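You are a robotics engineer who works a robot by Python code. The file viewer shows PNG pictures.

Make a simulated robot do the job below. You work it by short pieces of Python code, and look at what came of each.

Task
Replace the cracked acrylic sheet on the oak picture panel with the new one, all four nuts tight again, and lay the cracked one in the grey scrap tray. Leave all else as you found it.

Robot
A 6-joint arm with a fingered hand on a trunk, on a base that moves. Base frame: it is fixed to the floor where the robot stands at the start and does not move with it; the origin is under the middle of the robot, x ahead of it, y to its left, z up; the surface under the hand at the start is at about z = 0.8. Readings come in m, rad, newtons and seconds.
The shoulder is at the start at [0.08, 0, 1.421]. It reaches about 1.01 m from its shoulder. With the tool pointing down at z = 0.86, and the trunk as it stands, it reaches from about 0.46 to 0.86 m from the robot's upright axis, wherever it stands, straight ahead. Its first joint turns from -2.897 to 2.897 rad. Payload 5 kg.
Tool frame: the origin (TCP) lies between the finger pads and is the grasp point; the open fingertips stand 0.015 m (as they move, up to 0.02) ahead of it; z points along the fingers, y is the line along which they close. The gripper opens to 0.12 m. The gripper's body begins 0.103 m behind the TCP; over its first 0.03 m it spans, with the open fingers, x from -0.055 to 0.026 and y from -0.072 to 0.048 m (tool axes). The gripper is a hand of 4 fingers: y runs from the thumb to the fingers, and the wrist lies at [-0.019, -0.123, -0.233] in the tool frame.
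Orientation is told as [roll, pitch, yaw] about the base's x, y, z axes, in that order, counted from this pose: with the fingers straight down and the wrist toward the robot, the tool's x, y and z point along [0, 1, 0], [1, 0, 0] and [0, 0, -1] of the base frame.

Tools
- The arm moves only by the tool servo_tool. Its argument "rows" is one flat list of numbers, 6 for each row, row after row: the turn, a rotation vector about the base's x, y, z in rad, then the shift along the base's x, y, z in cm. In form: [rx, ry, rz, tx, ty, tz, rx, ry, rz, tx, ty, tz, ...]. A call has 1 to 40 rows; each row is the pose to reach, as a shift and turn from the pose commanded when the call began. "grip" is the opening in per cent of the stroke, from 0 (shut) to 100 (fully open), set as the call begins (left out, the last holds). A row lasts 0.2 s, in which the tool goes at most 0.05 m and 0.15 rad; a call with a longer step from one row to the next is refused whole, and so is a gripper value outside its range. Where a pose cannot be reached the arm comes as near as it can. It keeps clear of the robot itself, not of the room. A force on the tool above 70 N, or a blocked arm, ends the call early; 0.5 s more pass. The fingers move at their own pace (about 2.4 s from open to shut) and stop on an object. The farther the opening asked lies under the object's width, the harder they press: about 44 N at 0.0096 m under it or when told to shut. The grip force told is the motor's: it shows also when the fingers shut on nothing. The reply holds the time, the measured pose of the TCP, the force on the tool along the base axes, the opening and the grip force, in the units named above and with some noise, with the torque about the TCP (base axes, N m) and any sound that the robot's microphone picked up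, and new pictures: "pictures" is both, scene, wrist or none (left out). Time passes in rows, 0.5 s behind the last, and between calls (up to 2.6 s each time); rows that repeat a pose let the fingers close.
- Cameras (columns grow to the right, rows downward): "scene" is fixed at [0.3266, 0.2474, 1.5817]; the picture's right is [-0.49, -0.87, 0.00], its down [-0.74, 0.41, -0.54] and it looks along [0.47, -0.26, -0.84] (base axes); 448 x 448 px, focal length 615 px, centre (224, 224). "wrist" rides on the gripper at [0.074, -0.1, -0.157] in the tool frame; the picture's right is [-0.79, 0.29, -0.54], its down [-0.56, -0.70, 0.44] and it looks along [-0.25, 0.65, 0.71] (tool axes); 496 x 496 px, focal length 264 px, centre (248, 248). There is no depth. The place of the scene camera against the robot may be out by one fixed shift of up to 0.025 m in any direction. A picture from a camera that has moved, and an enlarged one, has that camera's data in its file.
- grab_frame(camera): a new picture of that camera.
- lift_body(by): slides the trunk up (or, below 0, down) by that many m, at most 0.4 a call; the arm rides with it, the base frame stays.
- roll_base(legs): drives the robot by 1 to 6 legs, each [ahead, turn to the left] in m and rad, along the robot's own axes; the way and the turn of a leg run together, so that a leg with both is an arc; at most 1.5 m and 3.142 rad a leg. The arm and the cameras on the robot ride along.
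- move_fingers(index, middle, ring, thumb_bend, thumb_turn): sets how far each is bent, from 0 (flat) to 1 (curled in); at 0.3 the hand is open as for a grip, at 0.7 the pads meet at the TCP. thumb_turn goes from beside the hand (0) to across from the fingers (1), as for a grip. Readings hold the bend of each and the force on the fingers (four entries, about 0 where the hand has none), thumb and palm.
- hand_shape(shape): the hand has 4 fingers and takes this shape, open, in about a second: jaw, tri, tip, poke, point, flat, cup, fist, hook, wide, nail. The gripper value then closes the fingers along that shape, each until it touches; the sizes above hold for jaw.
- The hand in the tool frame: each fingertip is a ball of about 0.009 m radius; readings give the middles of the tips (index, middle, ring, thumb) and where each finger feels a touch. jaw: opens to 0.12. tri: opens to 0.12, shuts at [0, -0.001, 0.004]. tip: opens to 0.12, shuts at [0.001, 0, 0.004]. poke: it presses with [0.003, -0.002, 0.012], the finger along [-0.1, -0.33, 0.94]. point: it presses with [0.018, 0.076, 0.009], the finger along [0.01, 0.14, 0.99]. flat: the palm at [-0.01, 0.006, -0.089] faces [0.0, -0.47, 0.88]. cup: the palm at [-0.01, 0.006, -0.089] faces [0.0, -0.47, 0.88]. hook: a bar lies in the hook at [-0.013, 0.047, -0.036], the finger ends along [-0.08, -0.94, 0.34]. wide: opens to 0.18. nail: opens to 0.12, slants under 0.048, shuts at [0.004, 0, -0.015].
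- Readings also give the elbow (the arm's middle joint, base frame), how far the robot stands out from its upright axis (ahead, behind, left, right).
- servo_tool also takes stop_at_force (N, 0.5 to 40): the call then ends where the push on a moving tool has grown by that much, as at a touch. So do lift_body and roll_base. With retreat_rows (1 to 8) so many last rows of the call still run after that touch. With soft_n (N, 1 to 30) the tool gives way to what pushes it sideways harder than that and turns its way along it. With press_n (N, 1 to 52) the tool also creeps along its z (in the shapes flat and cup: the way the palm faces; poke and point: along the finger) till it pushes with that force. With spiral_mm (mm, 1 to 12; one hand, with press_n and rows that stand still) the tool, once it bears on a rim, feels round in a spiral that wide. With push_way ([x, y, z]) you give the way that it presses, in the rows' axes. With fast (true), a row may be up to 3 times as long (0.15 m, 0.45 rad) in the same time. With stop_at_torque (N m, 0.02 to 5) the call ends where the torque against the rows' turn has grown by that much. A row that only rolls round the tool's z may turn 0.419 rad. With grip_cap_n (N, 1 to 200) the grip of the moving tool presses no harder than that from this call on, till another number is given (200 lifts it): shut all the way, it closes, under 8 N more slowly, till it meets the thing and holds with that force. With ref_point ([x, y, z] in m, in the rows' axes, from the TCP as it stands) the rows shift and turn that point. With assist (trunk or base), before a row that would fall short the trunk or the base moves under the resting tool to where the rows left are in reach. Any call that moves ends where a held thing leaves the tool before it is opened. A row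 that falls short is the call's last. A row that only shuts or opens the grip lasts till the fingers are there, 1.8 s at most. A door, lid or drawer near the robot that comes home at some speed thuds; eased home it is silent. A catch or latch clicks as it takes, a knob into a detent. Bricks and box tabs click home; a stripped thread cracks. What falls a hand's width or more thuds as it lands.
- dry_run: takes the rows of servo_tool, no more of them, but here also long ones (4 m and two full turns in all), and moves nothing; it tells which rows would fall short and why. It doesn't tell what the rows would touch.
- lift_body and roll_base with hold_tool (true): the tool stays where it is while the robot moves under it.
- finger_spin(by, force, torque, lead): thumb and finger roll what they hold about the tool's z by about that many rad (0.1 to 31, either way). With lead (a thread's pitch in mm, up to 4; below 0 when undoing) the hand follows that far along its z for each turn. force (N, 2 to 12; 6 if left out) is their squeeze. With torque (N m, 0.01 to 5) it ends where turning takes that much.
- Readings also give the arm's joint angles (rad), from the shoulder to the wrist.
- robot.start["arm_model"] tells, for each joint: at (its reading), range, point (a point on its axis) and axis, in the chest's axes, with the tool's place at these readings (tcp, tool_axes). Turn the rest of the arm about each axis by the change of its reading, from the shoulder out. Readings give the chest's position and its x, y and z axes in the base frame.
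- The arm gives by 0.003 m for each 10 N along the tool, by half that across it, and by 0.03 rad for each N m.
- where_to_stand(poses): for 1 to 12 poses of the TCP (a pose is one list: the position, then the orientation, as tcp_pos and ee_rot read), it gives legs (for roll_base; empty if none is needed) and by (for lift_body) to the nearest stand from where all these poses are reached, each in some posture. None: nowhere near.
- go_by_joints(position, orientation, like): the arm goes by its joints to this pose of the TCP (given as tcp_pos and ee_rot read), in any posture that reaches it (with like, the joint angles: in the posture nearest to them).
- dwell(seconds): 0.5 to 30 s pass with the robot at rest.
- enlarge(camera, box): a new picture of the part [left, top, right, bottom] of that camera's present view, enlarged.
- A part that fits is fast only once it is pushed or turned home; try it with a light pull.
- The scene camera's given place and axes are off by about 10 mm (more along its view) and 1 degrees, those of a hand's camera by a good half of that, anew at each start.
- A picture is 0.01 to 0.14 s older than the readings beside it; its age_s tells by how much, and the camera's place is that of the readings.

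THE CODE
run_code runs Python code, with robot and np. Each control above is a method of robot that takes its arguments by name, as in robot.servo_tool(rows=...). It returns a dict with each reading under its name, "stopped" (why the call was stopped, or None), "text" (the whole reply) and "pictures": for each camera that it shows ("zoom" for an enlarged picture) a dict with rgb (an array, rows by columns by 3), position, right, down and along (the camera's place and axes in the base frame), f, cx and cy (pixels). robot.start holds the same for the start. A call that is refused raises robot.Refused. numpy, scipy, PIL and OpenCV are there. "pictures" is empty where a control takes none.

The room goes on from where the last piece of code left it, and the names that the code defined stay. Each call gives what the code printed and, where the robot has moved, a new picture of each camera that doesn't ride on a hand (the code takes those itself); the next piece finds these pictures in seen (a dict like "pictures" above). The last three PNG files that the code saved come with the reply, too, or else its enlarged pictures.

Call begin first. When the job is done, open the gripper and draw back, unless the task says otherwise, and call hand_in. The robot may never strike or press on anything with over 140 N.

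Request:
begin()

```text
The code runs in /workdir/runs/start0.
t: 0.0
tcp_pos: [0.531, 0.271, 1.0208]
ee_rot: [0.001, -0.001, 0.0]
ft_force: [0.2, -0.3, -0.4]
wrist_torque: [-0.01, 0.01, 0.0]
width: 0.1196
grip_force: 0.1
shape: jaw
bend: [0.3, 0.3, 0.3, 0.3, 0.97]
finger forces: [0.1, 0.1, 0.0, 0.1, 0.1, 0.0]
fingertips: [[0.0079, 0.0681, 0.0037], [-0.0138, 0.0692, 0.0045], [-0.0359, 0.0694, 0.0003], [0.0001, -0.0692, 0.0023]]
joint angles: [-0.651, 0.271, 0.0, 2.091, -0.384, -1.805, 0.454]
elbow: [0.1944, 0.088, 1.0399]
trunk travel left (down, up): [-0.7, 0.14]
robot x, y, heading: [-0.0015, 0.0027, -0.001]
stands out: [0.623, 0.296, 0.36, 0.338]
chest position: [-0.001, 0.0, 1.4208]
chest axes: [[1.0, 0.0, -0.0001], [0.0, 1.0, -0.0001], [0.0001, 0.0001, 1.0]]
at 0 s; pictures: scene
```

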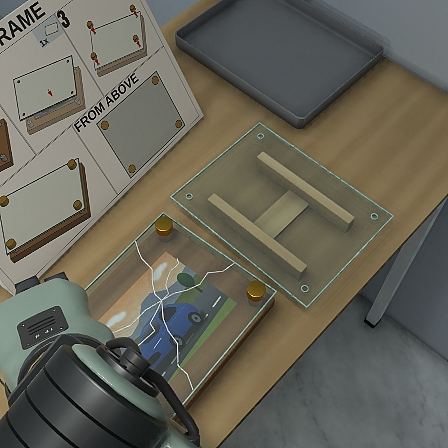

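```python
import json
for k,v in robot.start.items():
    if k=='pictures':
        for c,p in v.items():
            print(c,{a:b for a,b in p.items() if a!='rgb'})
    elif k!='text': print(k,v)
from PIL import Image
def save(p,name,scale=1):
    im=Image.fromarray(np.asarray(p['rgb']).astype(np.uint8))
    if scale!=1: im=im.resize((int(im.width*scale),int(im.height*scale)),Image.LANCZOS)
    im.save(name)
r=robot.grab_frame(camera='wrist')
print(r['text'])
save(r['pictures']['wrist'],'w.png',2)
r=robot.enlarge(camera='scene',box=[0,0,224,224])
print(r['text']); print(r['pictures']['zoom']['rgb'].shape)
save(r['pictures']['zoom'],'z1.png')
r=robot.enlarge(camera='scene',box=[0,120,200,320])
save(r['pictures']['zoom'],'z2.png')
```

```text
stopped None
t 0.0
tcp_pos [0.531, 0.271, 1.0208]
ee_rot [0.001, -0.001, 0.0]
ft_force [0.2, -0.3, -0.4]
wrist_torque [-0.01, 0.01, 0.0]
width 0.1196
grip_force 0.1
shape jaw
bend [0.3, 0.3, 0.3, 0.3, 0.97]
finger forces [0.1, 0.1, 0.0, 0.1, 0.1, 0.0]
fingertips [[0.0079, 0.0681, 0.0037], [-0.0138, 0.0692, 0.0045], [-0.0359, 0.0694, 0.0003], [0.0001, -0.0692, 0.0023]]
joint angles [-0.651, 0.271, 0.0, 2.091, -0.384, -1.805, 0.454]
elbow [0.1944, 0.088, 1.0399]
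trunk travel left (down, up) [-0.7, 0.14]
robot x, y, heading [-0.0015, 0.0027, -0.001]
stands out [0.623, 0.296, 0.36, 0.338]
chest position [-0.001, 0.0, 1.4208]
chest axes [[1.0, 0.0, -0.0001], [0.0, 1.0, -0.0001], [0.0001, 0.0001, 1.0]]
scene {'position': array([0.3266, 0.2474, 1.5817]), 'right': array([-0.4853, -0.8744,  0.    ]), 'down': array([-0.7378,  0.4095, -0.5366]), 'along': array([ 0.4692, -0.2604, -0.8438]), 'f': 615.4, 'cx': 224.0, 'cy': 224.0, 'age_s': 0.105}
wrist {'position': array([0.4325, 0.3429, 1.1781]), 'right': array([ 0.2878, -0.7891,  0.5427]), 'down': array([-0.7006, -0.5598, -0.4425]), 'along': array([ 0.653 , -0.2528, -0.7139]), 'f': 263.9, 'cx': 248.0, 'cy': 248.0, 'age_s': 0.098}
arm_model {'at': [-0.65101, 0.27035, 0.0, 2.09178, -0.38397, -1.8045, 0.45326], 'range': [[-2.86234, 2.86234], [-1.15192, 2.16421], [0.0, 0.0], [0.03491, 2.56563], [-2.86234, 2.86234], [-2.00713, 2.00713], [-3.00197, 3.00197]], 'point': [[0.0799, -0.0001, 0.1051], [0.0799, -0.0001, 0.0001], [0.1059, 0.0197, -0.1176], [0.1961, 0.0884, -0.3819], [0.2788, 0.1514, -0.3317], [0.4081, 0.2498, -0.1673], [0.4502, 0.2499, -0.2232]], 'axis': [[0.0001, 0.0001, -1.0], [0.606, -0.7955, 0.0], [0.0, 0.0, 0.0], [0.606, -0.7955, 0.0], [0.5591, 0.4259, 0.7114], [0.3499, -0.899, 0.2632], [0.6018, 0.0004, -0.7987]], 'slides': [False, False, False, False, False, False, False], 'tcp': [0.531, 0.2694, -0.4003], 'tool_axes': [[-0.0002, 1.0, 0.0004], [1.0, 0.0002, 0.0], [0.0, 0.0004, -1.0]]}
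taken
2.00 times; it has an f, cx and cy of its own
(448, 448, 3)
at 0 s; pictures: w.png, z1.png, z2.png
```

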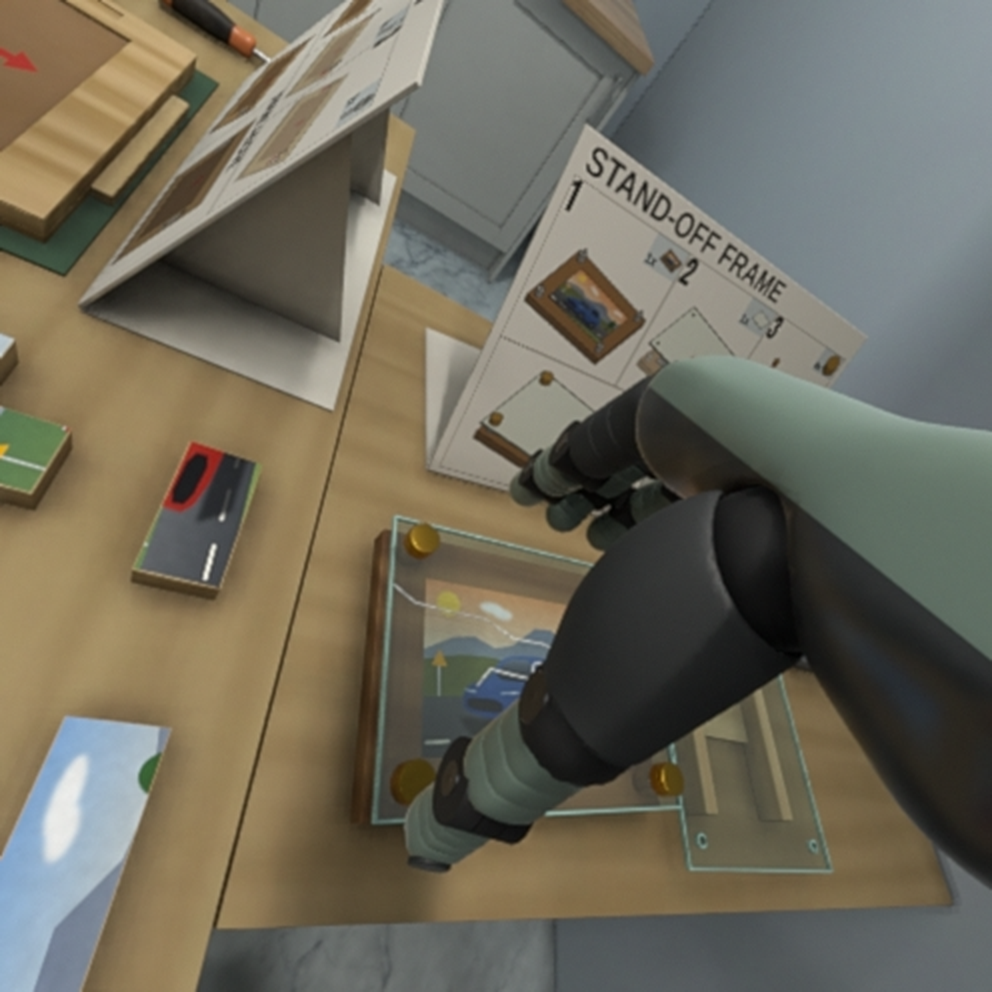

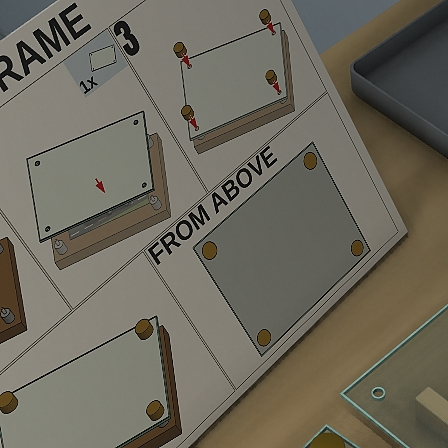

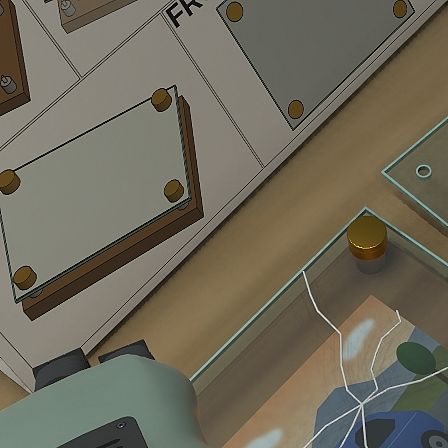

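```python
from scipy.spatial.transform import Rotation as Rot
import cv2
def ray(p,u,v):
    d=np.array(p['along'])+np.array(p['right'])*(u-p['cx'])/p['f']+np.array(p['down'])*(v-p['cy'])/p['f']
    return np.array(p['position']),d/np.linalg.norm(d)
def bp(p,u,v,z):
    o,d=ray(p,u,v); return o+d*(z-o[2])/d[2]
def proj(p,X):
    X=np.array(X)-np.array(p['position'])
    zz=X@np.array(p['along'])
    return np.array([p['cx']+p['f']*(X@np.array(p['right']))/zz, p['cy']+p['f']*(X@np.array(p['down']))/zz])
def tri(rays):
    A=np.zeros((3,3));b=np.zeros(3)
    for o,d in rays:
        M=np.eye(3)-np.outer(d,d);A+=M;b+=M@o
    X=np.linalg.solve(A,b)
    return X,[float(np.linalg.norm(np.cross(X-o,d))) for o,d in rays]
np.set_printoptions(precision=4,suppress=True,linewidth=160)
S=robot.start['pictures']['scene'];W=robot.start['pictures']['wrist']
for n,(u,v) in dict(nutA=(164,224),nutB=(256,290),c1=(260,123),c2=(393,215),c3=(306,307),c4=(170,197),h1=(260,135),h2=(374,216),h3=(305,288),h4=(189,196),t1=(176,35),t2=(301,119),t3=(384,48),edge1=(448,190),edge2=(230,440)).items():
    print(n,bp(S,u,v,0.8),bp(S,u,v,0.84))
print(tri([ray(S,256,290),ray(W,668/2,778/2)]))
print(tri([ray(S,305,288),ray(W,702/2,842/2)]))
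print(tri([ray(S,374,216),ray(W,813/2,846/2)]))
print(tri([ray(S,393,215),ray(W,831/2,871/2)]))
for u,v in [(422,540),(414,780)]: print(bp(W,u/2,v/2,0.85))
```

```text
nutA [0.8051 0.0851 0.8   ] [0.7806 0.0934 0.84  ]
nutB [0.643  0.0202 0.8   ] [0.6268 0.0318 0.84  ]
c1 [ 0.9078 -0.1444  0.8   ] [ 0.8781 -0.1243  0.84  ]
c2 [ 0.6508 -0.2262  0.8   ] [ 0.6342 -0.202   0.84  ]
c3 [ 0.5869 -0.0271  0.8   ] [ 0.5735 -0.013   0.84  ]
c4 [0.8452 0.0552 0.8   ] [0.8186 0.0651 0.84  ]
h1 [ 0.8852 -0.1309  0.8   ] [ 0.8566 -0.1115  0.84  ]
h2 [ 0.6634 -0.1999  0.8   ] [ 0.6461 -0.177   0.84  ]
h3 [ 0.6121 -0.0419  0.8   ] [ 0.5975 -0.0271  0.84  ]
h4 [0.8326 0.0286 0.8   ] [0.8067 0.0398 0.84  ]
t1 [ 1.1712 -0.1187  0.8   ] [ 1.128  -0.0999  0.84  ]
t2 [ 0.8819 -0.2095  0.8   ] [ 0.8535 -0.1861  0.84  ]
t3 [ 0.954  -0.4375  0.8   ] [ 0.9219 -0.4025  0.84  ]
edge1 [ 0.6466 -0.3299  0.8   ] [ 0.6303 -0.3004  0.84  ]
edge2 [0.4822 0.1526 0.8   ] [0.4743 0.1574 0.84  ]
(array([0.5836, 0.0501, 0.9025]), [0.016700266832696303, 0.016700266832696226])
(array([ 0.5646, -0.0099,  0.8821]), [0.016520858648343736, 0.01652085864834358])
(array([ 0.6131, -0.1559,  0.8736]), [0.017128032026137788, 0.017128032026137413])
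(array([ 0.6021, -0.1796,  0.873 ]), [0.017055046406011243, 0.017055046406010826])
[0.6524 0.268  0.85  ]
[0.5057 0.2063 0.85  ]
at 0 s; pictures: none, as the robot has not moved
```

```python
R0=np.array([[0,1,0],[1,0,0],[0,0,-1.]]).T
def Rof(e): return Rot.from_euler('xyz',e).as_matrix()@R0
def eul(R): return Rot.from_matrix(R@R0.T).as_euler('xyz')
last=dict(robot.start)
def upd(r):
    global last
    if 'tcp_pos' in r: last=r
    return r
def brief(r):
    print({k:r.get(k) for k in ['t','stopped','tcp_pos','ee_rot','ft_force','wrist_torque','width','grip_force']})
def rows_to(pos,e=None,step=0.04,astep=0.12,hold=0,frm=None):
    p0=np.array(last['tcp_pos']) if frm is None else np.array(frm[0])
    Ra=Rof(last['ee_rot']) if frm is None else Rof(frm[1])
    d=np.array(pos)-p0
    rv=np.zeros(3) if e is None else Rot.from_matrix(Rof(e)@Ra.T).as_rotvec()
    n=int(max(1,np.ceil(np.linalg.norm(d)/step),np.ceil(np.linalg.norm(rv)/astep)))
    rows=[]
    for i in range(1,n+1):
        rows+=list(rv*i/n)+list(d*100*i/n)
    rows+=rows[-6:]*hold
    return [float(x) for x in rows]
def move(pos,e=None,step=0.04,astep=0.12,hold=0,quiet=False,**kw):
    r=upd(robot.servo_tool(rows=rows_to(pos,e,step,astep,hold),**kw))
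    if not quiet or r['stopped']: brief(r)
    return r
def rel(d,rv=(0,0,0),step=0.04,astep=0.12,hold=0,quiet=False,**kw):
    d=np.array(d,float);rv=np.array(rv,float)
    n=int(max(1,np.ceil(np.linalg.norm(d)/step-1e-9),np.ceil(np.linalg.norm(rv)/astep-1e-9)))
    rows=[]
    for i in range(1,n+1): rows+=list(rv*i/n)+list(d*100*i/n)
    rows+=rows[-6:]*hold
    r=upd(robot.servo_tool(rows=[float(x) for x in rows],**kw))
    if not quiet or r['stopped']: brief(r)
    return r
views=[]
def snap(name=None,scale=2):
    r=robot.grab_frame(camera='wrist'); p=r['pictures']['wrist']
    p['tcp']=last['tcp_pos'];p['e']=last['ee_rot']
    views.append(p)
    if name: save(p,name,scale)
    print('view',len(views)-1)
    return p
r=upd(robot.hand_shape(shape='nail'));print(r['text'])
r=move([0.56,0.10,1.05],[0,0,0],hold=2); print(r['text'])
snap('a.png')
r=move([0.56,-0.08,1.05],[0,0,0],hold=2)
snap('b.png')
r=move([0.62,-0.25,1.05],[0,0,0],hold=2)
snap('c.png')
```

```text
t: 0.9
tcp_pos: [0.5309, 0.2709, 1.0209]
ee_rot: [0.001, -0.001, 0.0]
ft_force: [-0.8, -0.3, 0.6]
wrist_torque: [0.01, -0.02, 0.03]
width: 0.1162
grip_force: 0.0
shape: nail
bend: [0.32, 0.9, 0.94, 0.3, 0.97]
finger forces: [0.0, 0.1, 0.0, 0.0, 0.1, 0.1]
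fingertips: [[0.0001, 0.0627, 0.0047], [-0.0129, -0.0038, -0.0499], [-0.0327, -0.0087, -0.0626], [-0.0003, -0.0701, 0.0018]]
joint angles: [-0.651, 0.271, 0.0, 2.093, -0.384, -1.805, 0.454]
elbow: [0.1944, 0.088, 1.0399]
trunk travel left (down, up): [-0.7, 0.14]
robot x, y, heading: [-0.0015, 0.0027, -0.001]
stands out: [0.606, 0.296, 0.36, 0.338]
chest position: [-0.0011, 0.0, 1.4208]
chest axes: [[1.0, 0.0, 0.0], [0.0, 1.0, -0.0001], [0.0, 0.0001, 1.0]]
{'t': 2.6, 'stopped': None, 'tcp_pos': [0.5592, 0.0989, 1.0514], 'ee_rot': [0.001, -0.001, 0.0], 'ft_force': [-0.5, -0.4, 1.0], 'wrist_torque': [0.0, 0.0, 0.01], 'width': 0.1162, 'grip_force': 0.2}
t: 2.6
tcp_pos: [0.5592, 0.0989, 1.0514]
ee_rot: [0.001, -0.001, 0.0]
ft_force: [-0.5, -0.4, 1.0]
mean force: [-0.15, -0.9, -0.1]
wrist_torque: [0.0, 0.0, 0.01]
width: 0.1162
grip_force: 0.2
shape: nail
bend: [0.32, 0.93, 0.95, 0.3, 0.97]
finger forces: [0.0, 0.0, 0.0, 0.0, 0.0, 0.0]
fingertips: [[0.0001, 0.0627, 0.0047], [-0.012, -0.0031, -0.0555], [-0.0321, -0.0085, -0.0657], [-0.0003, -0.0701, 0.0018]]
joint angles: [-0.216, 0.234, 0.0, 2.272, -0.134, -1.869, 0.134]
elbow: [0.2111, 0.0291, 1.0339]
joints allow a turn about the tool's z of: [0.524, -1.047]
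trunk travel left (down, up): [-0.7, 0.14]
robot x, y, heading: [-0.0015, 0.0027, -0.001]
stands out: [0.634, 0.296, 0.338, 0.338]
chest position: [-0.0011, 0.0005, 1.4208]
chest axes: [[1.0, 0.0, 0.0], [0.0, 1.0, -0.0004], [0.0, 0.0004, 1.0]]
view 0
{'t': 4.2, 'stopped': None, 'tcp_pos': [0.5599, -0.0805, 1.0468], 'ee_rot': [0.003, -0.001, 0.002], 'ft_force': [0.5, 0.3, -0.6], 'wrist_torque': [-0.03, -0.03, 0.01], 'width': 0.1162, 'grip_force': 0.1}
view 1
{'t': 6.1, 'stopped': None, 'tcp_pos': [0.6232, -0.2505, 1.0496], 'ee_rot': [-0.006, 0.002, 0.002], 'ft_force': [0.8, -0.4, -0.3], 'wrist_torque': [0.02, 0.05, -0.01], 'width': 0.1162, 'grip_force': 0.0}
view 2
at 6 s; pictures: scene, a.png, b.png, c.png
```

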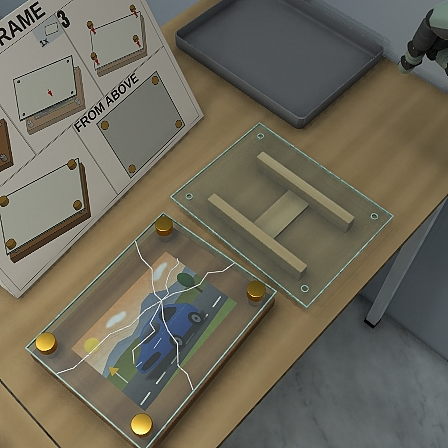

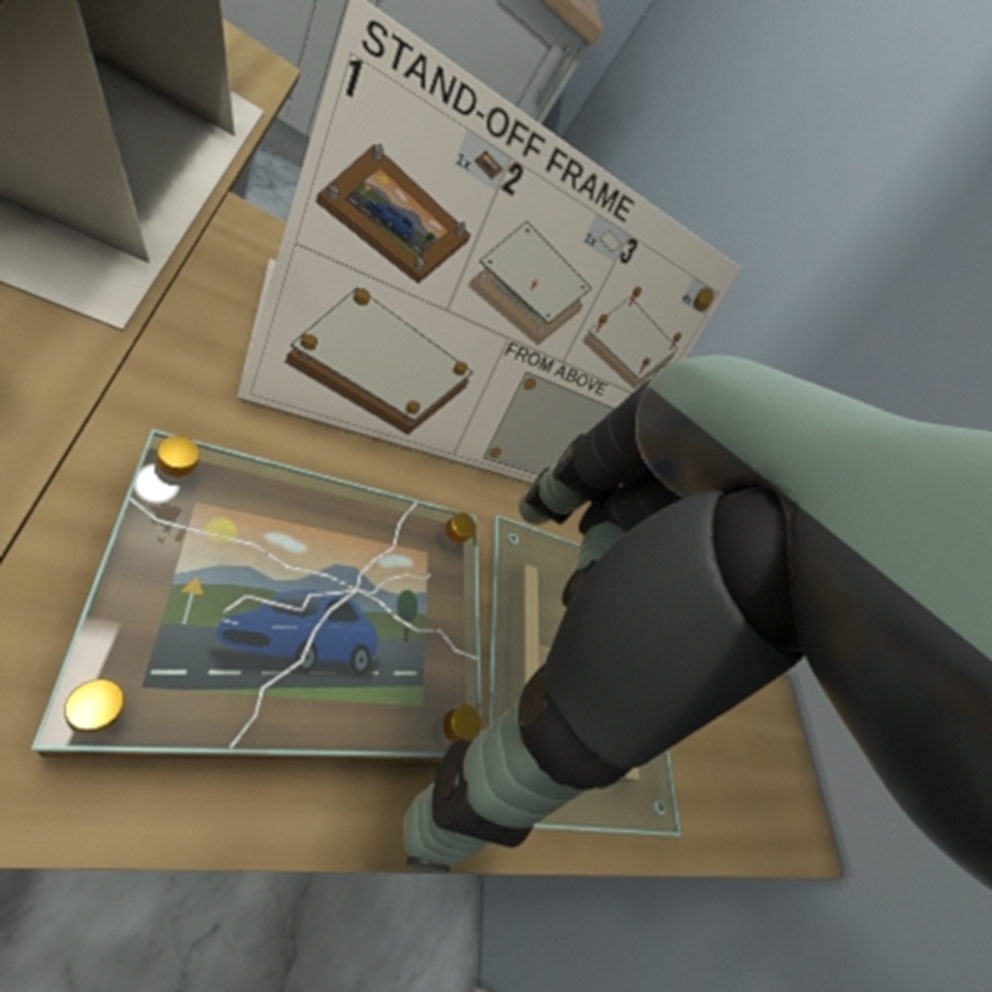

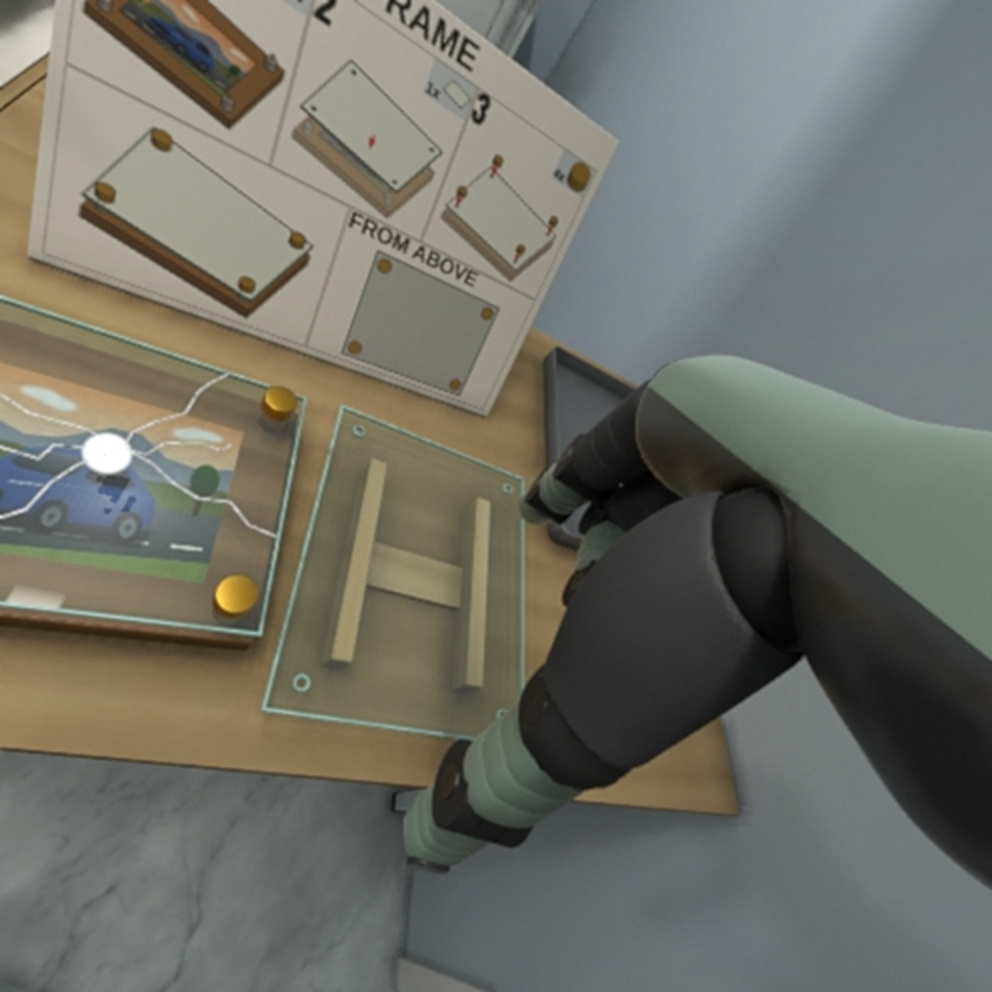

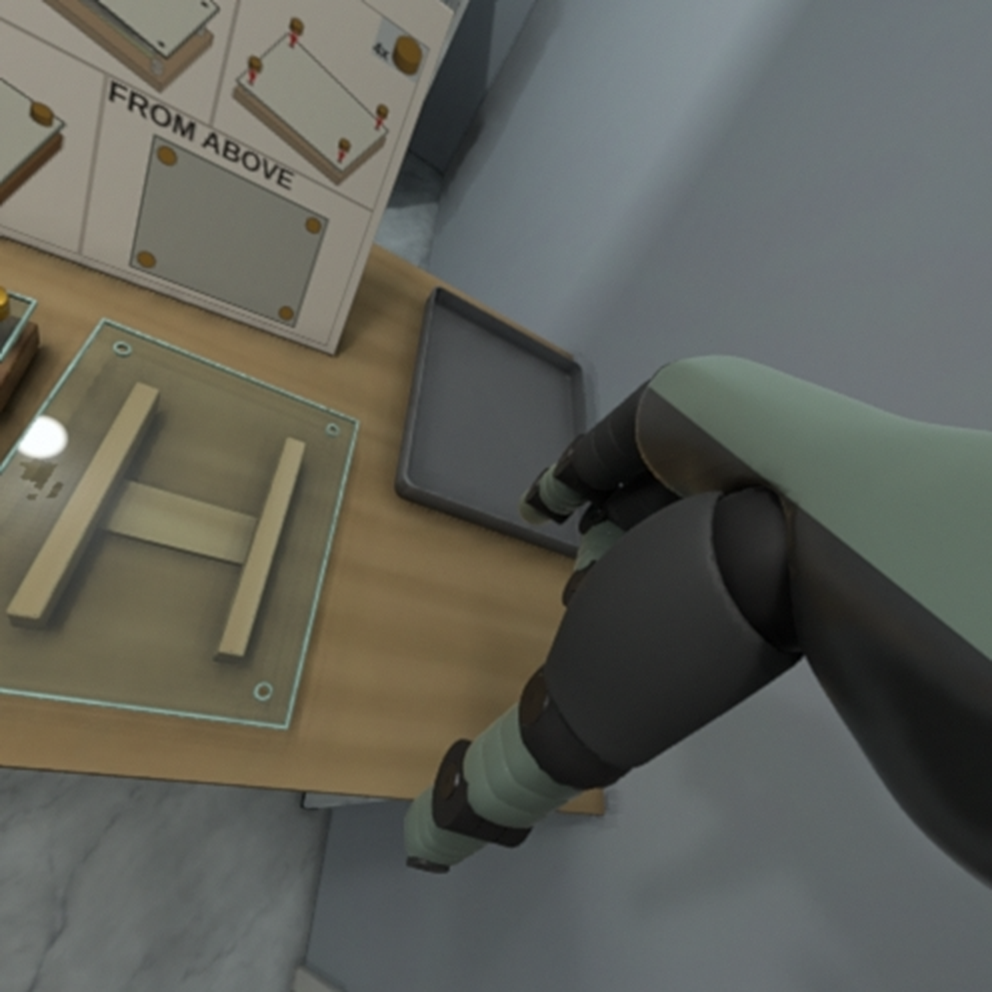

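```python
S=seen['scene']; S0=S
print({k:v for k,v in S.items() if k!='rgb'})
V={'W':W,0:views[0],1:views[1],2:views[2]}
obs={
'nFL':{'W':(422,538),0:(177,453)},
'nFR':{0:(460,525),1:(279,400)},
'nNR':{'W':(669,777),0:(463,720),1:(236,594)},
'nNL':{'W':(414,779),0:(94,704)},
'hFL':{0:(513,538),1:(359,430),2:(122,348)},
'hFR':{1:(507,488),2:(333,429)},
'hNL':{'W':(702,842),1:(301,682)},
'hNR':{'W':(813,846),0:(659,807),2:(263,691)},
'cFL':{0:(497,518),1:(342,407),2:(104,320)},
'cFR':{1:(524,481),2:(358,422)},
'cNL':{'W':(690,870),1:(264,710)},
'cNR':{'W':(831,871),0:(679,833),2:(287,727)},
'oFL':{'W':(395,516),0:(152,432)},
'oNL':{'W':(372,823),0:(34,748)},
'oFR':{1:(305,398),2:(36,299)},
'tabNR':{'W':(953,903),0:(845,877),1:(738,812),2:(605,813)},
'trayFL':{1:(556,348),2:(437,288)},
'boardTL':{'W':(586,125),0:(364,-2)},
'boardTR':{'W':(866,337),0:(742,268),1:(619,141)},
'boardBR':{1:(486,415),2:(335,353)},
'boardBL':{'W':(429,468),0:(239,398),1:(29,257)},
}
P={}
for n,o in obs.items():
    X,res=tri([ray(V[k],u/2,v/2) for k,(u,v) in o.items()]);P[n]=X
    print(n,X,np.round(res,4),'scene px',proj(S,X).round(1))
```

```text
{'position': array([0.3266, 0.2474, 1.5817]), 'right': array([-0.4853, -0.8744,  0.    ]), 'down': array([-0.7378,  0.4095, -0.5366]), 'along': array([ 0.4692, -0.2604, -0.8438]), 'f': 615.4, 'cx': 224.0, 'cy': 224.0, 'age_s': 0.105}
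nFL [0.6509 0.2691 0.8524] [0.0012 0.0012] scene px [ 81.6 354. ]
nFR [0.7354 0.0666 0.849 ] [0.0001 0.0001] scene px [195.  236.6]
nNR [0.5874 0.0055 0.8553] [0.0016 0.0011 0.0014] scene px [289.5 299.8]
nNL [0.5039 0.2081 0.8541] [0.0013 0.0013] scene px [179.1 435.8]
hFL [0.7749 0.0051 0.8271] [0.0005 0.0003 0.0008] scene px [220.1 207.1]
hFR [ 0.8253 -0.1469  0.8255] [0.0002 0.0002] scene px [288.9 146. ]
hNL [ 0.5653 -0.0606  0.8335] [0.0003 0.0003] scene px [338.7 298.2]
hNR [ 0.6141 -0.2135  0.8317] [0.0018 0.0013 0.001 ] scene px [406.6 225.1]
cFL [0.7861 0.0284 0.8264] [0.0005 0.0006 0.0003] scene px [202.7 208.2]
cFR [ 0.8448 -0.1603  0.8293] [0.0001 0.0001] scene px [289.7 133. ]
cNL [ 0.5414 -0.0494  0.8323] [0.0006 0.0006] scene px [341.9 316.7]
cNR [ 0.602  -0.2382  0.8323] [0.0012 0.0006 0.0009] scene px [425.6 224. ]
oFL [0.6607 0.293  0.8417] [0.0018 0.0018] scene px [ 62.4 359.4]
oNL [0.4776 0.2179 0.8416] [0.0005 0.0005] scene px [182.4 463.5]
oFR [0.76   0.055  0.8401] [0.0003 0.0003] scene px [194.5 223.6]
tabNR [ 0.6604 -0.5233  0.8074] [0.0013 0.0013 0.0019 0.0014] scene px [535.7 134.9]
trayFL [ 1.0984 -0.1385  0.822 ] [0.0003 0.0003] scene px [203.3  45.7]
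boardTL [0.9123 0.3451 1.0523] [0.0012 0.0012] scene px [-102.8  128.5]
boardTR [ 1.0641 -0.0359  1.0583] [0.0014 0.0013 0.001 ] scene px [145.3 -47. ]
boardBR [ 0.9325 -0.0995  0.7944] [0.0001 0.0001] scene px [229.5 125.3]
boardBL [0.7548 0.2813 0.7991] [0.003  0.0012 0.0018] scene px [ 52.6 309.1]
at 6 s; pictures: none, as the robot has not moved
```

```python
import datetime
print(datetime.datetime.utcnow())
poses=[([0.58,-0.08,1.0],[0,0,0.4]),([0.58,0.05,0.98],[0.3,0,0.4]),([0.55,0.12,0.97],[0,0.25,0.3]),([0.55,0.05,0.98],[-0.3,0,-0.3]),([0.52,0.0,0.97],[0,-0.4,0.0]),([0.5,0.03,0.93],[0,-0.6,0.38])]
for i,(p,e) in enumerate(poses):
    d=robot.dry_run(rows=rows_to(p,e));print(d['text'][:300])
    r=move(p,e,hold=3)
    snap(['a.png','b.png','c.png'][i%3])
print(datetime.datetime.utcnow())
```

```text
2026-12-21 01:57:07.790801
every row is in reach
fingertips at the last pose, as now bent (base frame): [[0.636, -0.055, 0.997], [0.579, -0.092, 1.058], [0.582, -0.113, 1.067], [0.513, -0.106, 1.0]]
{'t': 7.7, 'stopped': None, 'tcp_pos': [0.5774, -0.0801, 1.0023], 'ee_rot': [0.0, 0.002, 0.397], 'ft_force': [-0.8, 1.2, -0.1], 'wrist_torque': [-0.01, -0.01, -0.05], 'width': 0.1162, 'grip_force': 0.0}
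view 3
every row is in reach
fingertips at the last pose, as now bent (base frame): [[0.638, 0.077, 0.975], [0.588, 0.023, 1.029], [0.592, 0.0, 1.032], [0.516, 0.024, 0.977]]
{'t': 9.3, 'stopped': None, 'tcp_pos': [0.5793, 0.0519, 0.9798], 'ee_rot': [0.3, 0.0, 0.398], 'ft_force': [-0.3, -0.2, -0.3], 'wrist_torque': [0.0, 0.0, 0.01], 'width': 0.1162, 'grip_force': 0.1}
view 4
every row is in reach
fingertips at the last pose, as now bent (base frame): [[0.608, 0.137, 0.949], [0.564, 0.11, 1.025], [0.568, 0.089, 1.035], [0.486, 0.099, 0.985]]
{'t': 11.0, 'stopped': None, 'tcp_pos': [0.5523, 0.1199, 0.9704], 'ee_rot': [-0.003, 0.244, 0.296], 'ft_force': [-0.3, 0.5, 0.5], 'wrist_torque': [-0.04, 0.0, 0.02], 'width': 0.1162, 'grip_force': 0.0}
view 5
every row is in reach
fingertips at the last pose, as now bent (base frame): [[0.609, 0.029, 0.974], [0.547, 0.055, 1.036], [0.537, 0.039, 1.051], [0.482, 0.069, 0.978]]
{'t': 12.8, 'stopped': None, 'tcp_pos': [0.5481, 0.0482, 0.9781], 'ee_rot': [-0.295, 0.011, -0.3], 'ft_force': [0.7, 0.2, 0.6], 'wrist_torque': [0.01, 0.0, -0.01], 'width': 0.1162, 'grip_force': 0.1}
view 6
every row is in reach
fingertips at the last pose, as now bent (base frame): [[0.581, 0.001, 0.991], [0.495, -0.011, 1.021], [0.487, -0.032, 1.027], [0.457, 0.001, 0.942]]
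{'t': 14.7, 'stopped': None, 'tcp_pos': [0.5204, 0.0015, 0.9716], 'ee_rot': [-0.012, -0.397, -0.004], 'ft_force': [-0.7, 0.2, 0.0], 'wrist_torque': [-0.01, 0.02, -0.02], 'width': 0.1162, 'grip_force': 0.1}
view 7
would fall short: row 1, 2, 3, 4 (row 1: the arm would meet the robot's body; short by 0.013 m and 0.105 rad; the last pose is in reach with the trunk moved by -0.15 m; with assist the robot looks for a place from which the rows are in reach)
fingertips at the last pose, as now bent (base frame): [[
{'t': 15.0, 'stopped': None, 'tcp_pos': [0.5204, 0.0016, 0.9715], 'ee_rot': [-0.012, -0.397, -0.004], 'ft_force': [-0.5, -0.4, 0.2], 'wrist_torque': [0.0, 0.01, -0.01], 'width': 0.1162, 'grip_force': 0.1}
view 8
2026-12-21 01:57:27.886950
at 15 s; pictures: scene, a.png, b.png, c.png
```

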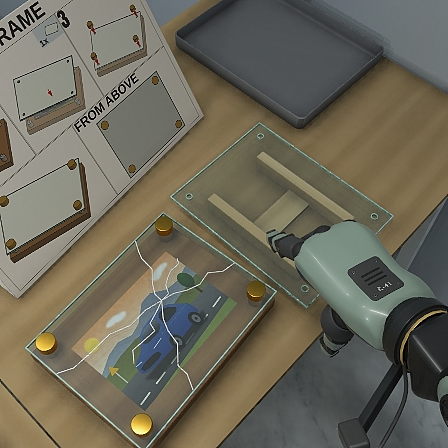

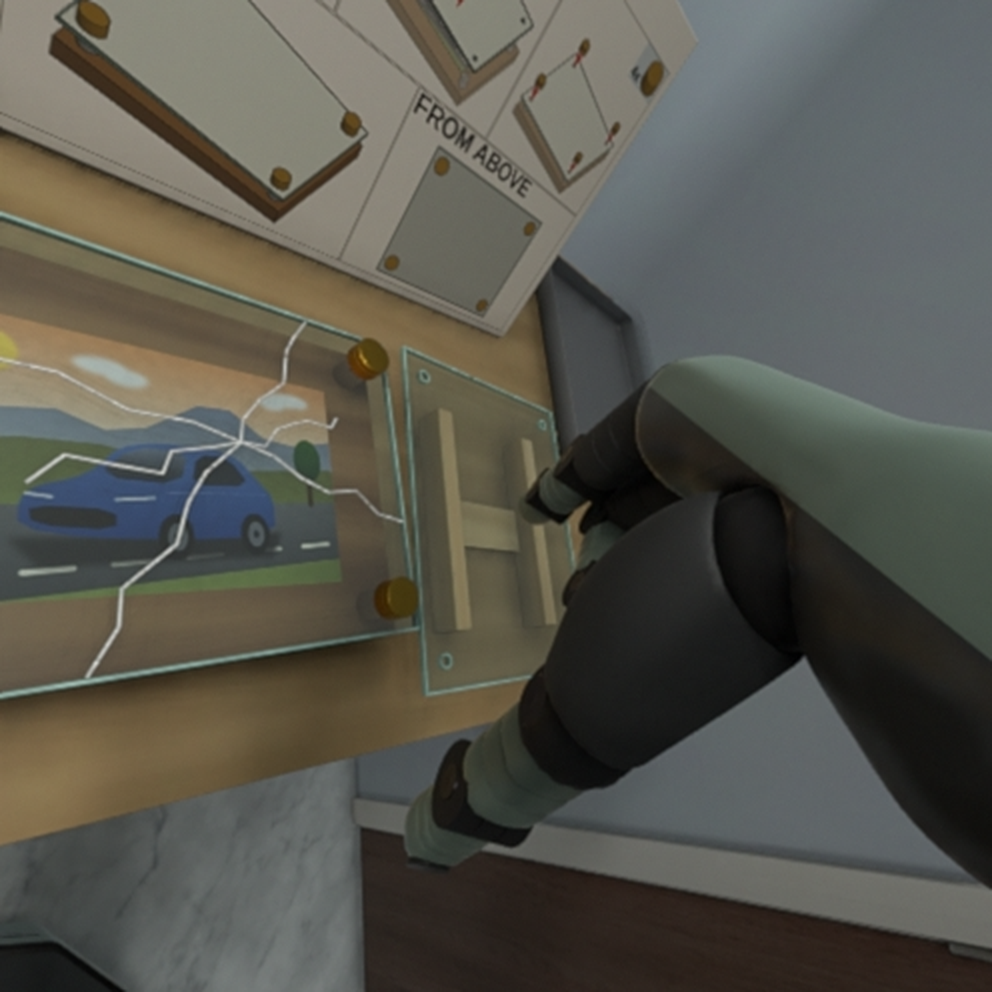

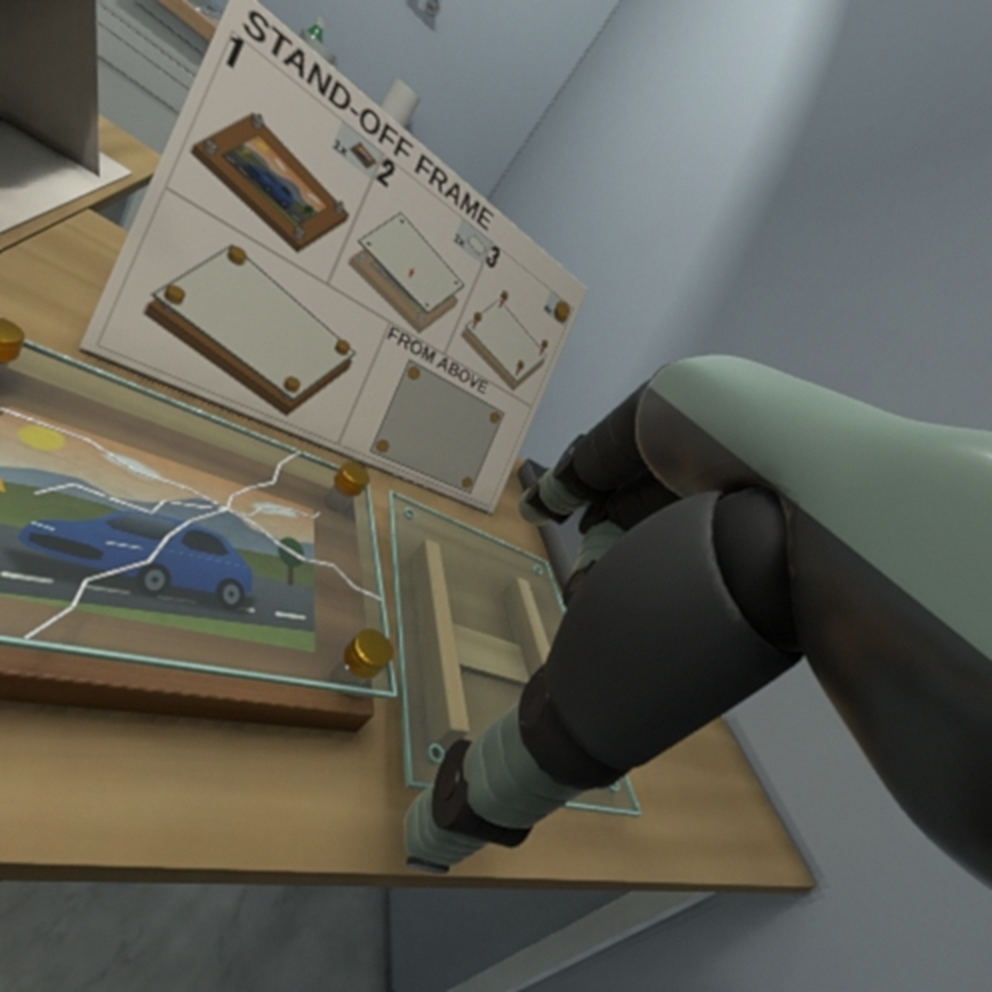

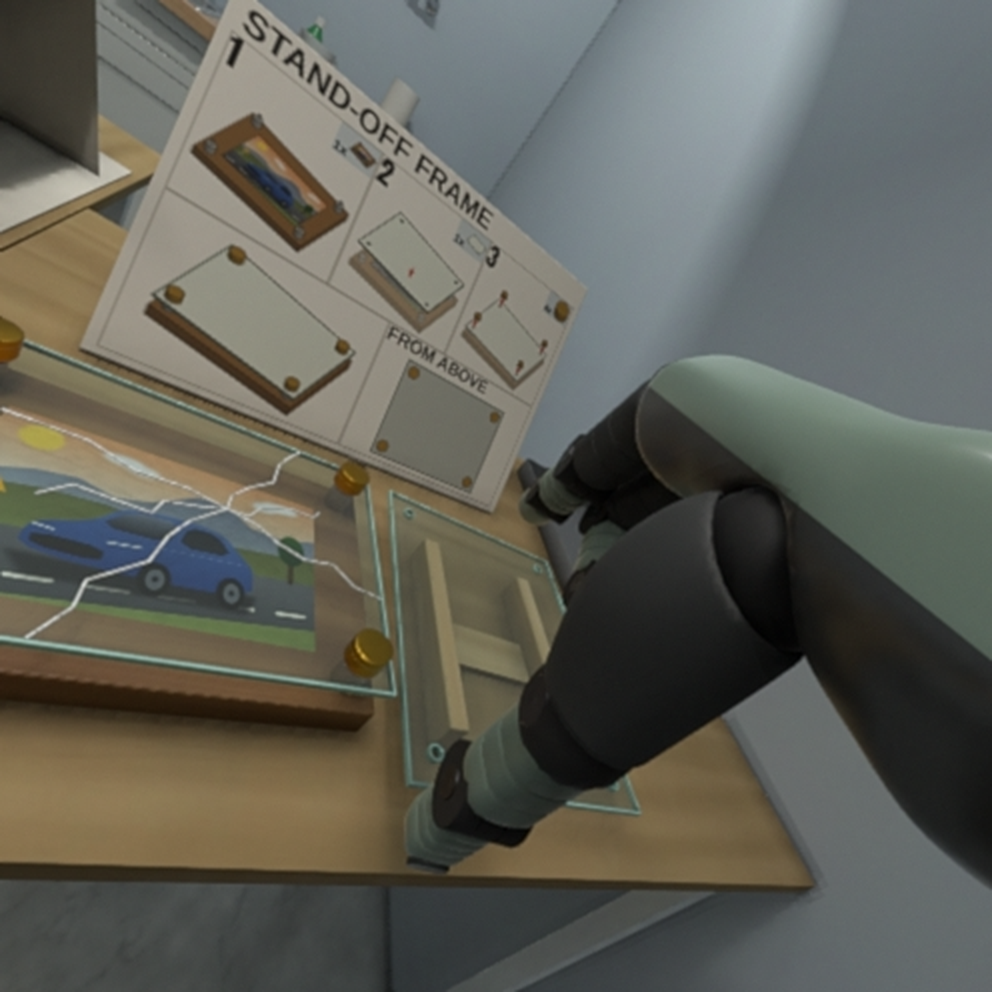

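```python
r=robot.enlarge(camera='wrist',box=[120,290,220,390]);save(r['pictures']['zoom'],'z1.png',2)
print({k:v for k,v in r['pictures']['zoom'].items() if k!='rgb'},r['pictures']['zoom']['rgb'].shape)
r=robot.enlarge(camera='wrist',box=[85,45,185,145]);save(r['pictures']['zoom'],'z2.png',2)
W['tcp']=robot.start['tcp_pos'];W['e']=robot.start['ee_rot']
allv=[W]+views[:8]
# hand mask
mask=np.full((992,992),255,np.uint8)
cv2.fillPoly(mask,[np.array([(992,410),(720,335),(640,360),(495,480),(540,570),(500,690),(390,800),(400,890),(560,860),(800,690),(992,920)])],0)
sift=cv2.SIFT_create(4000,contrastThreshold=0.015)
F=[]
for p in allv:
    g=cv2.cvtColor(np.asarray(p['rgb']).astype(np.uint8),cv2.COLOR_RGB2GRAY);g=cv2.resize(g,(992,992),interpolation=cv2.INTER_CUBIC)
    k,d=sift.detectAndCompute(g,mask);F.append((np.array([(np.array(x.pt)+0.25)/2 for x in k]),d))
bf=cv2.BFMatcher()
pairs=[]
for i in range(len(allv)):
    for j in range(i+1,len(allv)):
        m=bf.knnMatch(F[i][1],F[j][1],k=2);c=0
        for a,b in m:
            if a.distance<0.7*b.distance:
                ui,uj=F[i][0][a.queryIdx],F[j][0][a.trainIdx]
                X,res=tri([ray(allv[i],*ui),ray(allv[j],*uj)])
                if res[0]<0.005 and 0.4<X[0]<1.3 and 0.75<X[2]<1.15: pairs.append((i,j,ui,uj));c+=1
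        print(i,j,c,end=' | ')
print(len(pairs))
for p in allv[:3]:
    R=Rof(p['e']);print(R.T@(np.array(p['position'])-p['tcp']),R.T@p['right'],R.T@p['along'])
```

```text
{'position': array([0.3699, 0.0769, 1.0784]), 'right': array([ 0.0509, -0.7829,  0.62  ]), 'down': array([-0.4786, -0.5639, -0.6729]), 'along': array([ 0.8766, -0.2625, -0.4034]), 'f': 1309.0, 'cx': 634.9, 'cy': -208.3, 'age_s': 0.108} (496, 496, 3)
0 1 155 | 0 2 26 | 0 3 0 | 0 4 86 | 0 5 132 | 0 6 145 | 0 7 1 | 0 8 43 | 1 2 227 | 1 3 27 | 1 4 288 | 1 5 301 | 1 6 269 | 1 7 113 | 1 8 253 | 2 3 155 | 2 4 350 | 2 5 145 | 2 6 89 | 2 7 156 | 2 8 260 | 3 4 95 | 3 5 20 | 3 6 11 | 3 7 81 | 3 8 55 | 4 5 237 | 4 6 145 | 4 7 119 | 4 8 272 | 5 6 217 | 5 7 48 | 5 8 115 | 6 7 87 | 6 8 67 | 7 8 95 | 4885
[ 0.0721 -0.0983 -0.1573] [-0.7886  0.2883 -0.5432] [-0.2535  0.6523  0.7143]
[ 0.0736 -0.099  -0.1572] [-0.7896  0.2891 -0.5413] [-0.2519  0.6517  0.7154]
[ 0.0744 -0.0984 -0.1576] [-0.7887  0.2889 -0.5428] [-0.2531  0.652   0.7148]
at 15 s; pictures: z1.png, z2.png
```

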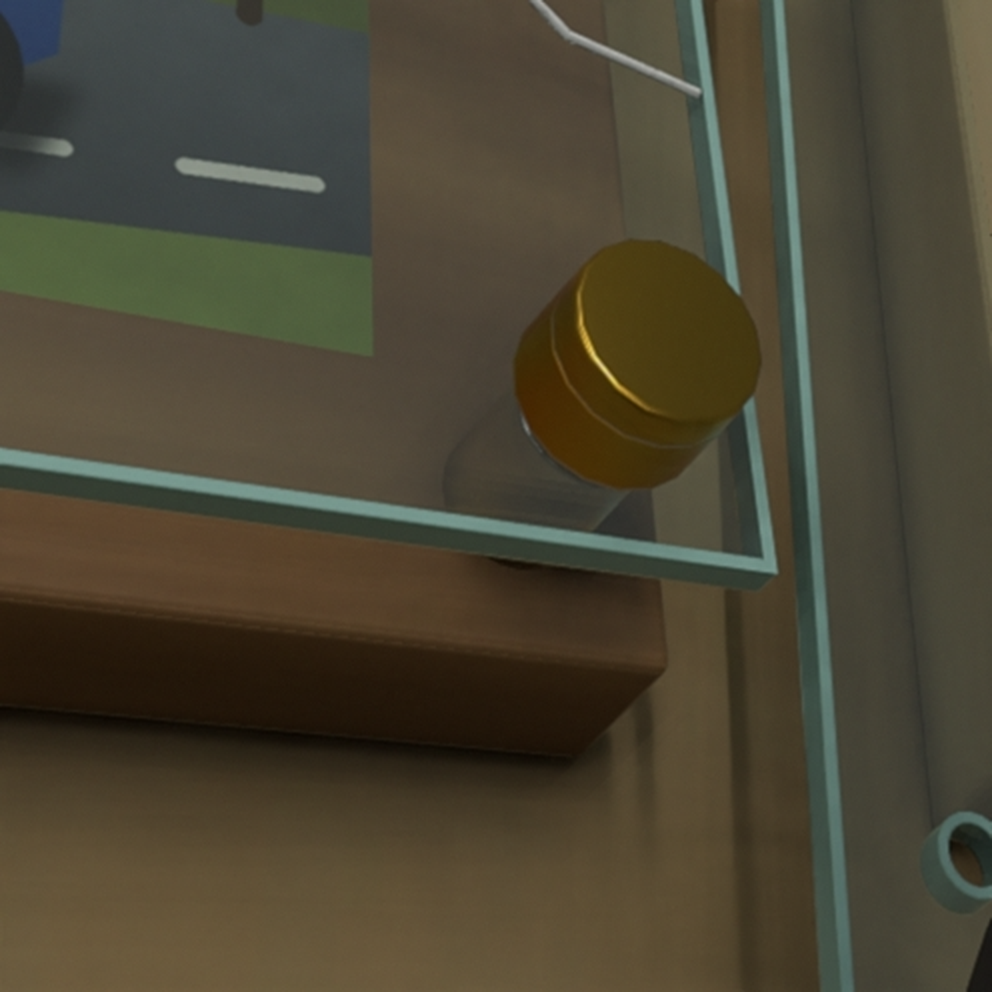

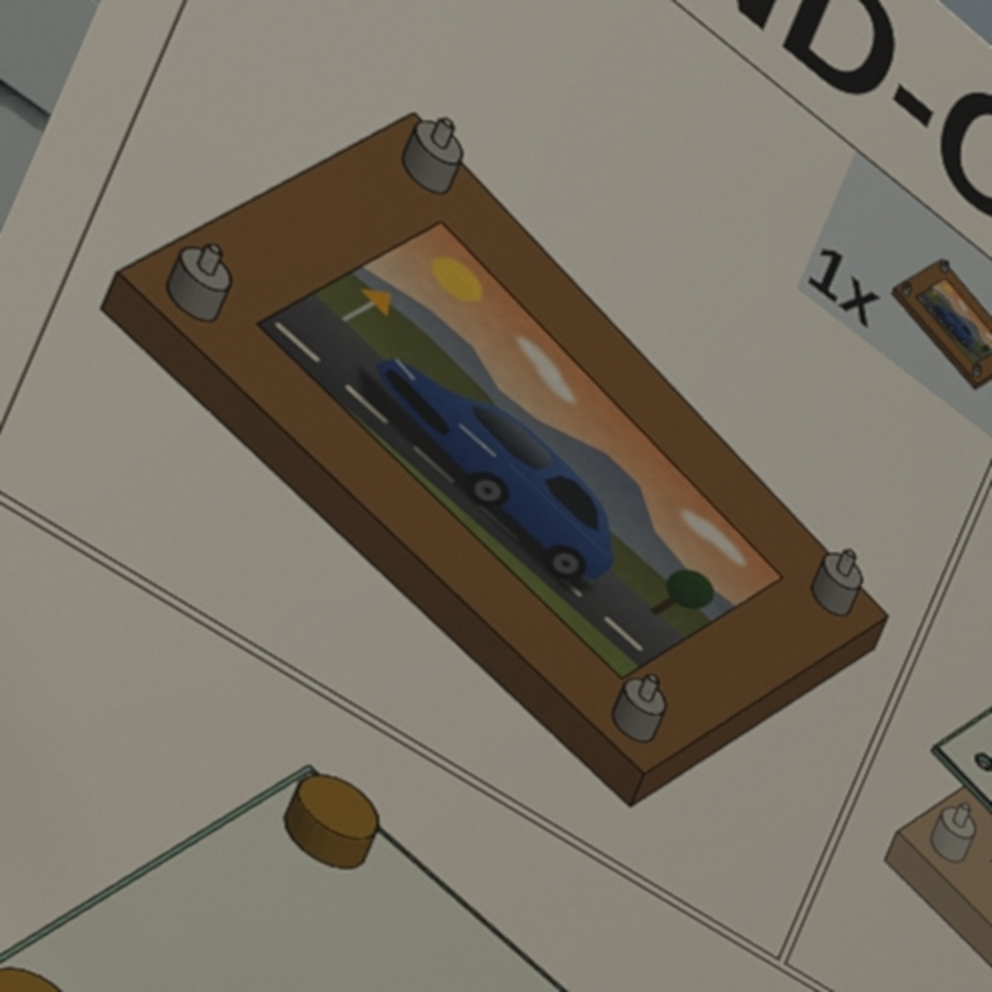

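```python
from scipy.optimize import least_squares
for p in allv+[views[8]]:
    R=Rof(p['e']);print(np.array(p['tcp']),R.T@(np.array(p['position'])-p['tcp']),R.T@p['right'],R.T@p['along'])
def camM(p): return np.array([p['right'],p['down'],p['along']]).T
def orth(M):
    U,_,Vt=np.linalg.svd(M);return U@Vt
Ct=np.mean([Rof(p['e']).T@(np.array(p['position'])-p['tcp']) for p in allv],0)
CR=orth(np.mean([Rof(p['e']).T@camM(p) for p in allv],0))
I=np.array([a[0] for a in pairs]);J=np.array([a[1] for a in pairs])
UI=np.array([a[2] for a in pairs]);UJ=np.array([a[3] for a in pairs])
def resid(x,mode,free=False):
    dR=Rot.from_rotvec(x[:3]).as_matrix();f=263.9*(1+x[6])
    Ms=[];Os=[]
    for k,p in enumerate(allv):
        if mode=='cam': M=orth(camM(p));o=np.array(p['position'])
        else: R=Rof(p['e']);M=R@CR;o=np.array(p['tcp'])+R@Ct
        o=o+M@x[3:6];M=M@dR
        Ms.append(M);Os.append(o)
    Ms=np.array(Ms);Os=np.array(Os)
    def dirs(U,K):
        u=(U-248)/f; r2=(u**2).sum(1,keepdims=True); u=u*(1+x[7]*r2)
        d=np.c_[u,np.ones(len(u))];d=np.einsum('nij,nj->ni',Ms[K],d);return d/np.linalg.norm(d,axis=1,keepdims=True)
    a=dirs(UI,I);b=dirs(UJ,J);t=Os[J]-Os[I]
    n1=np.cross(t,a);n2=np.cross(t,b)
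    e=(np.cross(a,b)*t).sum(1)/np.sqrt((n1**2).sum(1)+(n2**2).sum(1))
    return e*f
for mode in ['cam','tcp']:
    for nfree in [6,8]:
        fn=lambda y:resid(np.r_[y,np.zeros(8-nfree)],mode)
        s=least_squares(fn,np.zeros(nfree),loss='soft_l1',f_scale=0.3,x_scale=0.01)
        print(mode,nfree,s.x,np.median(abs(fn(np.zeros(nfree)))),np.median(abs(s.fun)))
```

```text
[0.531  0.271  1.0208] [ 0.0721 -0.0983 -0.1573] [-0.7886  0.2883 -0.5432] [-0.2535  0.6523  0.7143]
[0.5592 0.0989 1.0514] [ 0.0736 -0.099  -0.1572] [-0.7896  0.2891 -0.5413] [-0.2519  0.6517  0.7154]
[ 0.5599 -0.0805  1.0468] [ 0.0744 -0.0984 -0.1576] [-0.7887  0.2889 -0.5428] [-0.2531  0.652   0.7148]
[ 0.6232 -0.2505  1.0496] [ 0.0744 -0.0995 -0.1587] [-0.7896  0.2894 -0.541 ] [-0.25    0.6534  0.7145]
[ 0.5774 -0.0801  1.0023] [ 0.0736 -0.099  -0.1576] [-0.7894  0.2875 -0.5424] [-0.2519  0.6538  0.7135]
[0.5793 0.0519 0.9798] [ 0.0724 -0.0992 -0.1591] [-0.79    0.2879 -0.5413] [-0.2519  0.6526  0.7146]
[0.5523 0.1199 0.9704] [ 0.0726 -0.0998 -0.1588] [-0.7908  0.2892 -0.5395] [-0.249   0.653   0.7151]
[0.5481 0.0482 0.9781] [ 0.0752 -0.099  -0.1589] [-0.7888  0.288  -0.5429] [-0.252   0.6542  0.7132]
[0.5204 0.0015 0.9716] [ 0.0728 -0.0979 -0.1577] [-0.7893  0.2894 -0.5414] [-0.25    0.6538  0.7142]
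[0.5204 0.0016 0.9715] [ 0.0728 -0.0977 -0.1578] [-0.7892  0.2896 -0.5415] [-0.2504  0.6534  0.7144]
cam 6 [ 0.0101 -0.0032  0.0074 -0.0016 -0.003  -0.002 ] 0.49327365012423907 0.20874012154202193
cam 8 [ 0.0098 -0.0034  0.0077 -0.0015 -0.0029 -0.0035  0.0015 -0.0037] 0.49327365012423907 0.21528792570704078
tcp 6 [ 0.0056 -0.      0.0108 -0.0038 -0.0042 -0.0059] 0.56593045902596 0.2477657710242733
tcp 8 [ 0.0068 -0.0004  0.0112 -0.0034 -0.0036 -0.011   0.0096 -0.0066] 0.56593045902596 0.2381477018746356
at 15 s; pictures: none, as the robot has not moved
```

```python
def poses_from(x,mode):
    dR=Rot.from_rotvec(x[:3]).as_matrix();Ms=[];Os=[]
    for k,p in enumerate(allv):
        if mode=='cam': M=orth(camM(p));o=np.array(p['position'])
        else: R=Rof(p['e']);M=R@CR;o=np.array(p['tcp'])+R@Ct
        y=x[6+6*k:12+6*k]
        o=o+M@x[3:6]+y[3:];M=Rot.from_rotvec(y[:3]).as_matrix()@M@dR
        Ms.append(M);Os.append(o)
    return np.array(Ms),np.array(Os)
def resid2(x,mode):
    Ms,Os=poses_from(x,mode);f=263.9
    def dirs(U,K):
        u=(U-248)/f
        d=np.c_[u,np.ones(len(u))];d=np.einsum('nij,nj->ni',Ms[K],d);return d/np.linalg.norm(d,axis=1,keepdims=True)
    a=dirs(UI,I);b=dirs(UJ,J);t=Os[J]-Os[I]
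    n1=np.cross(t,a);n2=np.cross(t,b)
    e=(np.cross(a,b)*t).sum(1)/np.sqrt((n1**2).sum(1)+(n2**2).sum(1))*f
    e=np.sign(e)*np.sqrt(2*np.log1p((e/0.3)**2))*0.5
    y=x[6:].reshape(-1,6)
    return np.r_[e,(y[:,:3]/0.0015).ravel(),(y[:,3:]/0.0007).ravel(),x[:3]/0.01,x[3:6]/0.005]
sol={}
for mode in ['cam','tcp']:
    s=least_squares(resid2,np.r_[0.008,-0.002,0.008,-0.002,-0.003,-0.002,np.zeros(6*len(allv))],args=(mode,),x_scale=0.001)
    sol[mode]=s.x
    print(mode,s.cost,s.x[:6]);print((s.x[6:].reshape(-1,6)*1000).round(1))
```

```text
cam 482.4194644714759 [ 0.0067 -0.0006  0.0094 -0.0023 -0.004  -0.0022]
[[ 0.2  0.2 -0.2 -0.3  0.1 -0. ]
 [ 0.2 -1.1  0.9  0.2 -0.4  0.5]
 [-0.2  0.1 -0.2 -0.2  0.   0.3]
 [-0.1  0.5  0.   0.1  0.  -0.3]
 [-0.1 -0.1  0.8 -0.1  0.1  0.1]
 [ 1.4  0.2 -0.5  0.1  0.1  0.2]
 [-1.3  0.2 -0.2  0.4 -0.2 -0. ]
 [-0.  -0.9 -0.3 -0.1 -0.4 -0.5]
 [-0.2  0.8 -0.1 -0.1  0.6 -0.3]]
tcp 483.773972411057 [ 0.009  -0.0002  0.0113 -0.0036 -0.0022 -0.0053]
[[-0.7  0.5 -0.5 -0.2 -0.1 -0.3]
 [ 0.6  0.5  0.6 -0.2 -0.3  0. ]
 [-1.4  1.2 -0.7 -0.  -0.3 -0.3]
 [ 0.1  0.2 -0.1 -0.1 -0.1  0.1]
 [-0.7 -0.8  0.7 -0.1  0.2  0. ]
 [ 1.3 -0.3 -0.8  0.3 -0.2  0.4]
 [ 0.9  0.5  0.1 -0.2  0.1 -0. ]
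 [ 0.2 -1.3  0.2  0.2  0.5 -0. ]
 [-0.  -0.1  0.2  0.3  0.   0.2]]
at 15 s; pictures: none, as the robot has not moved
```

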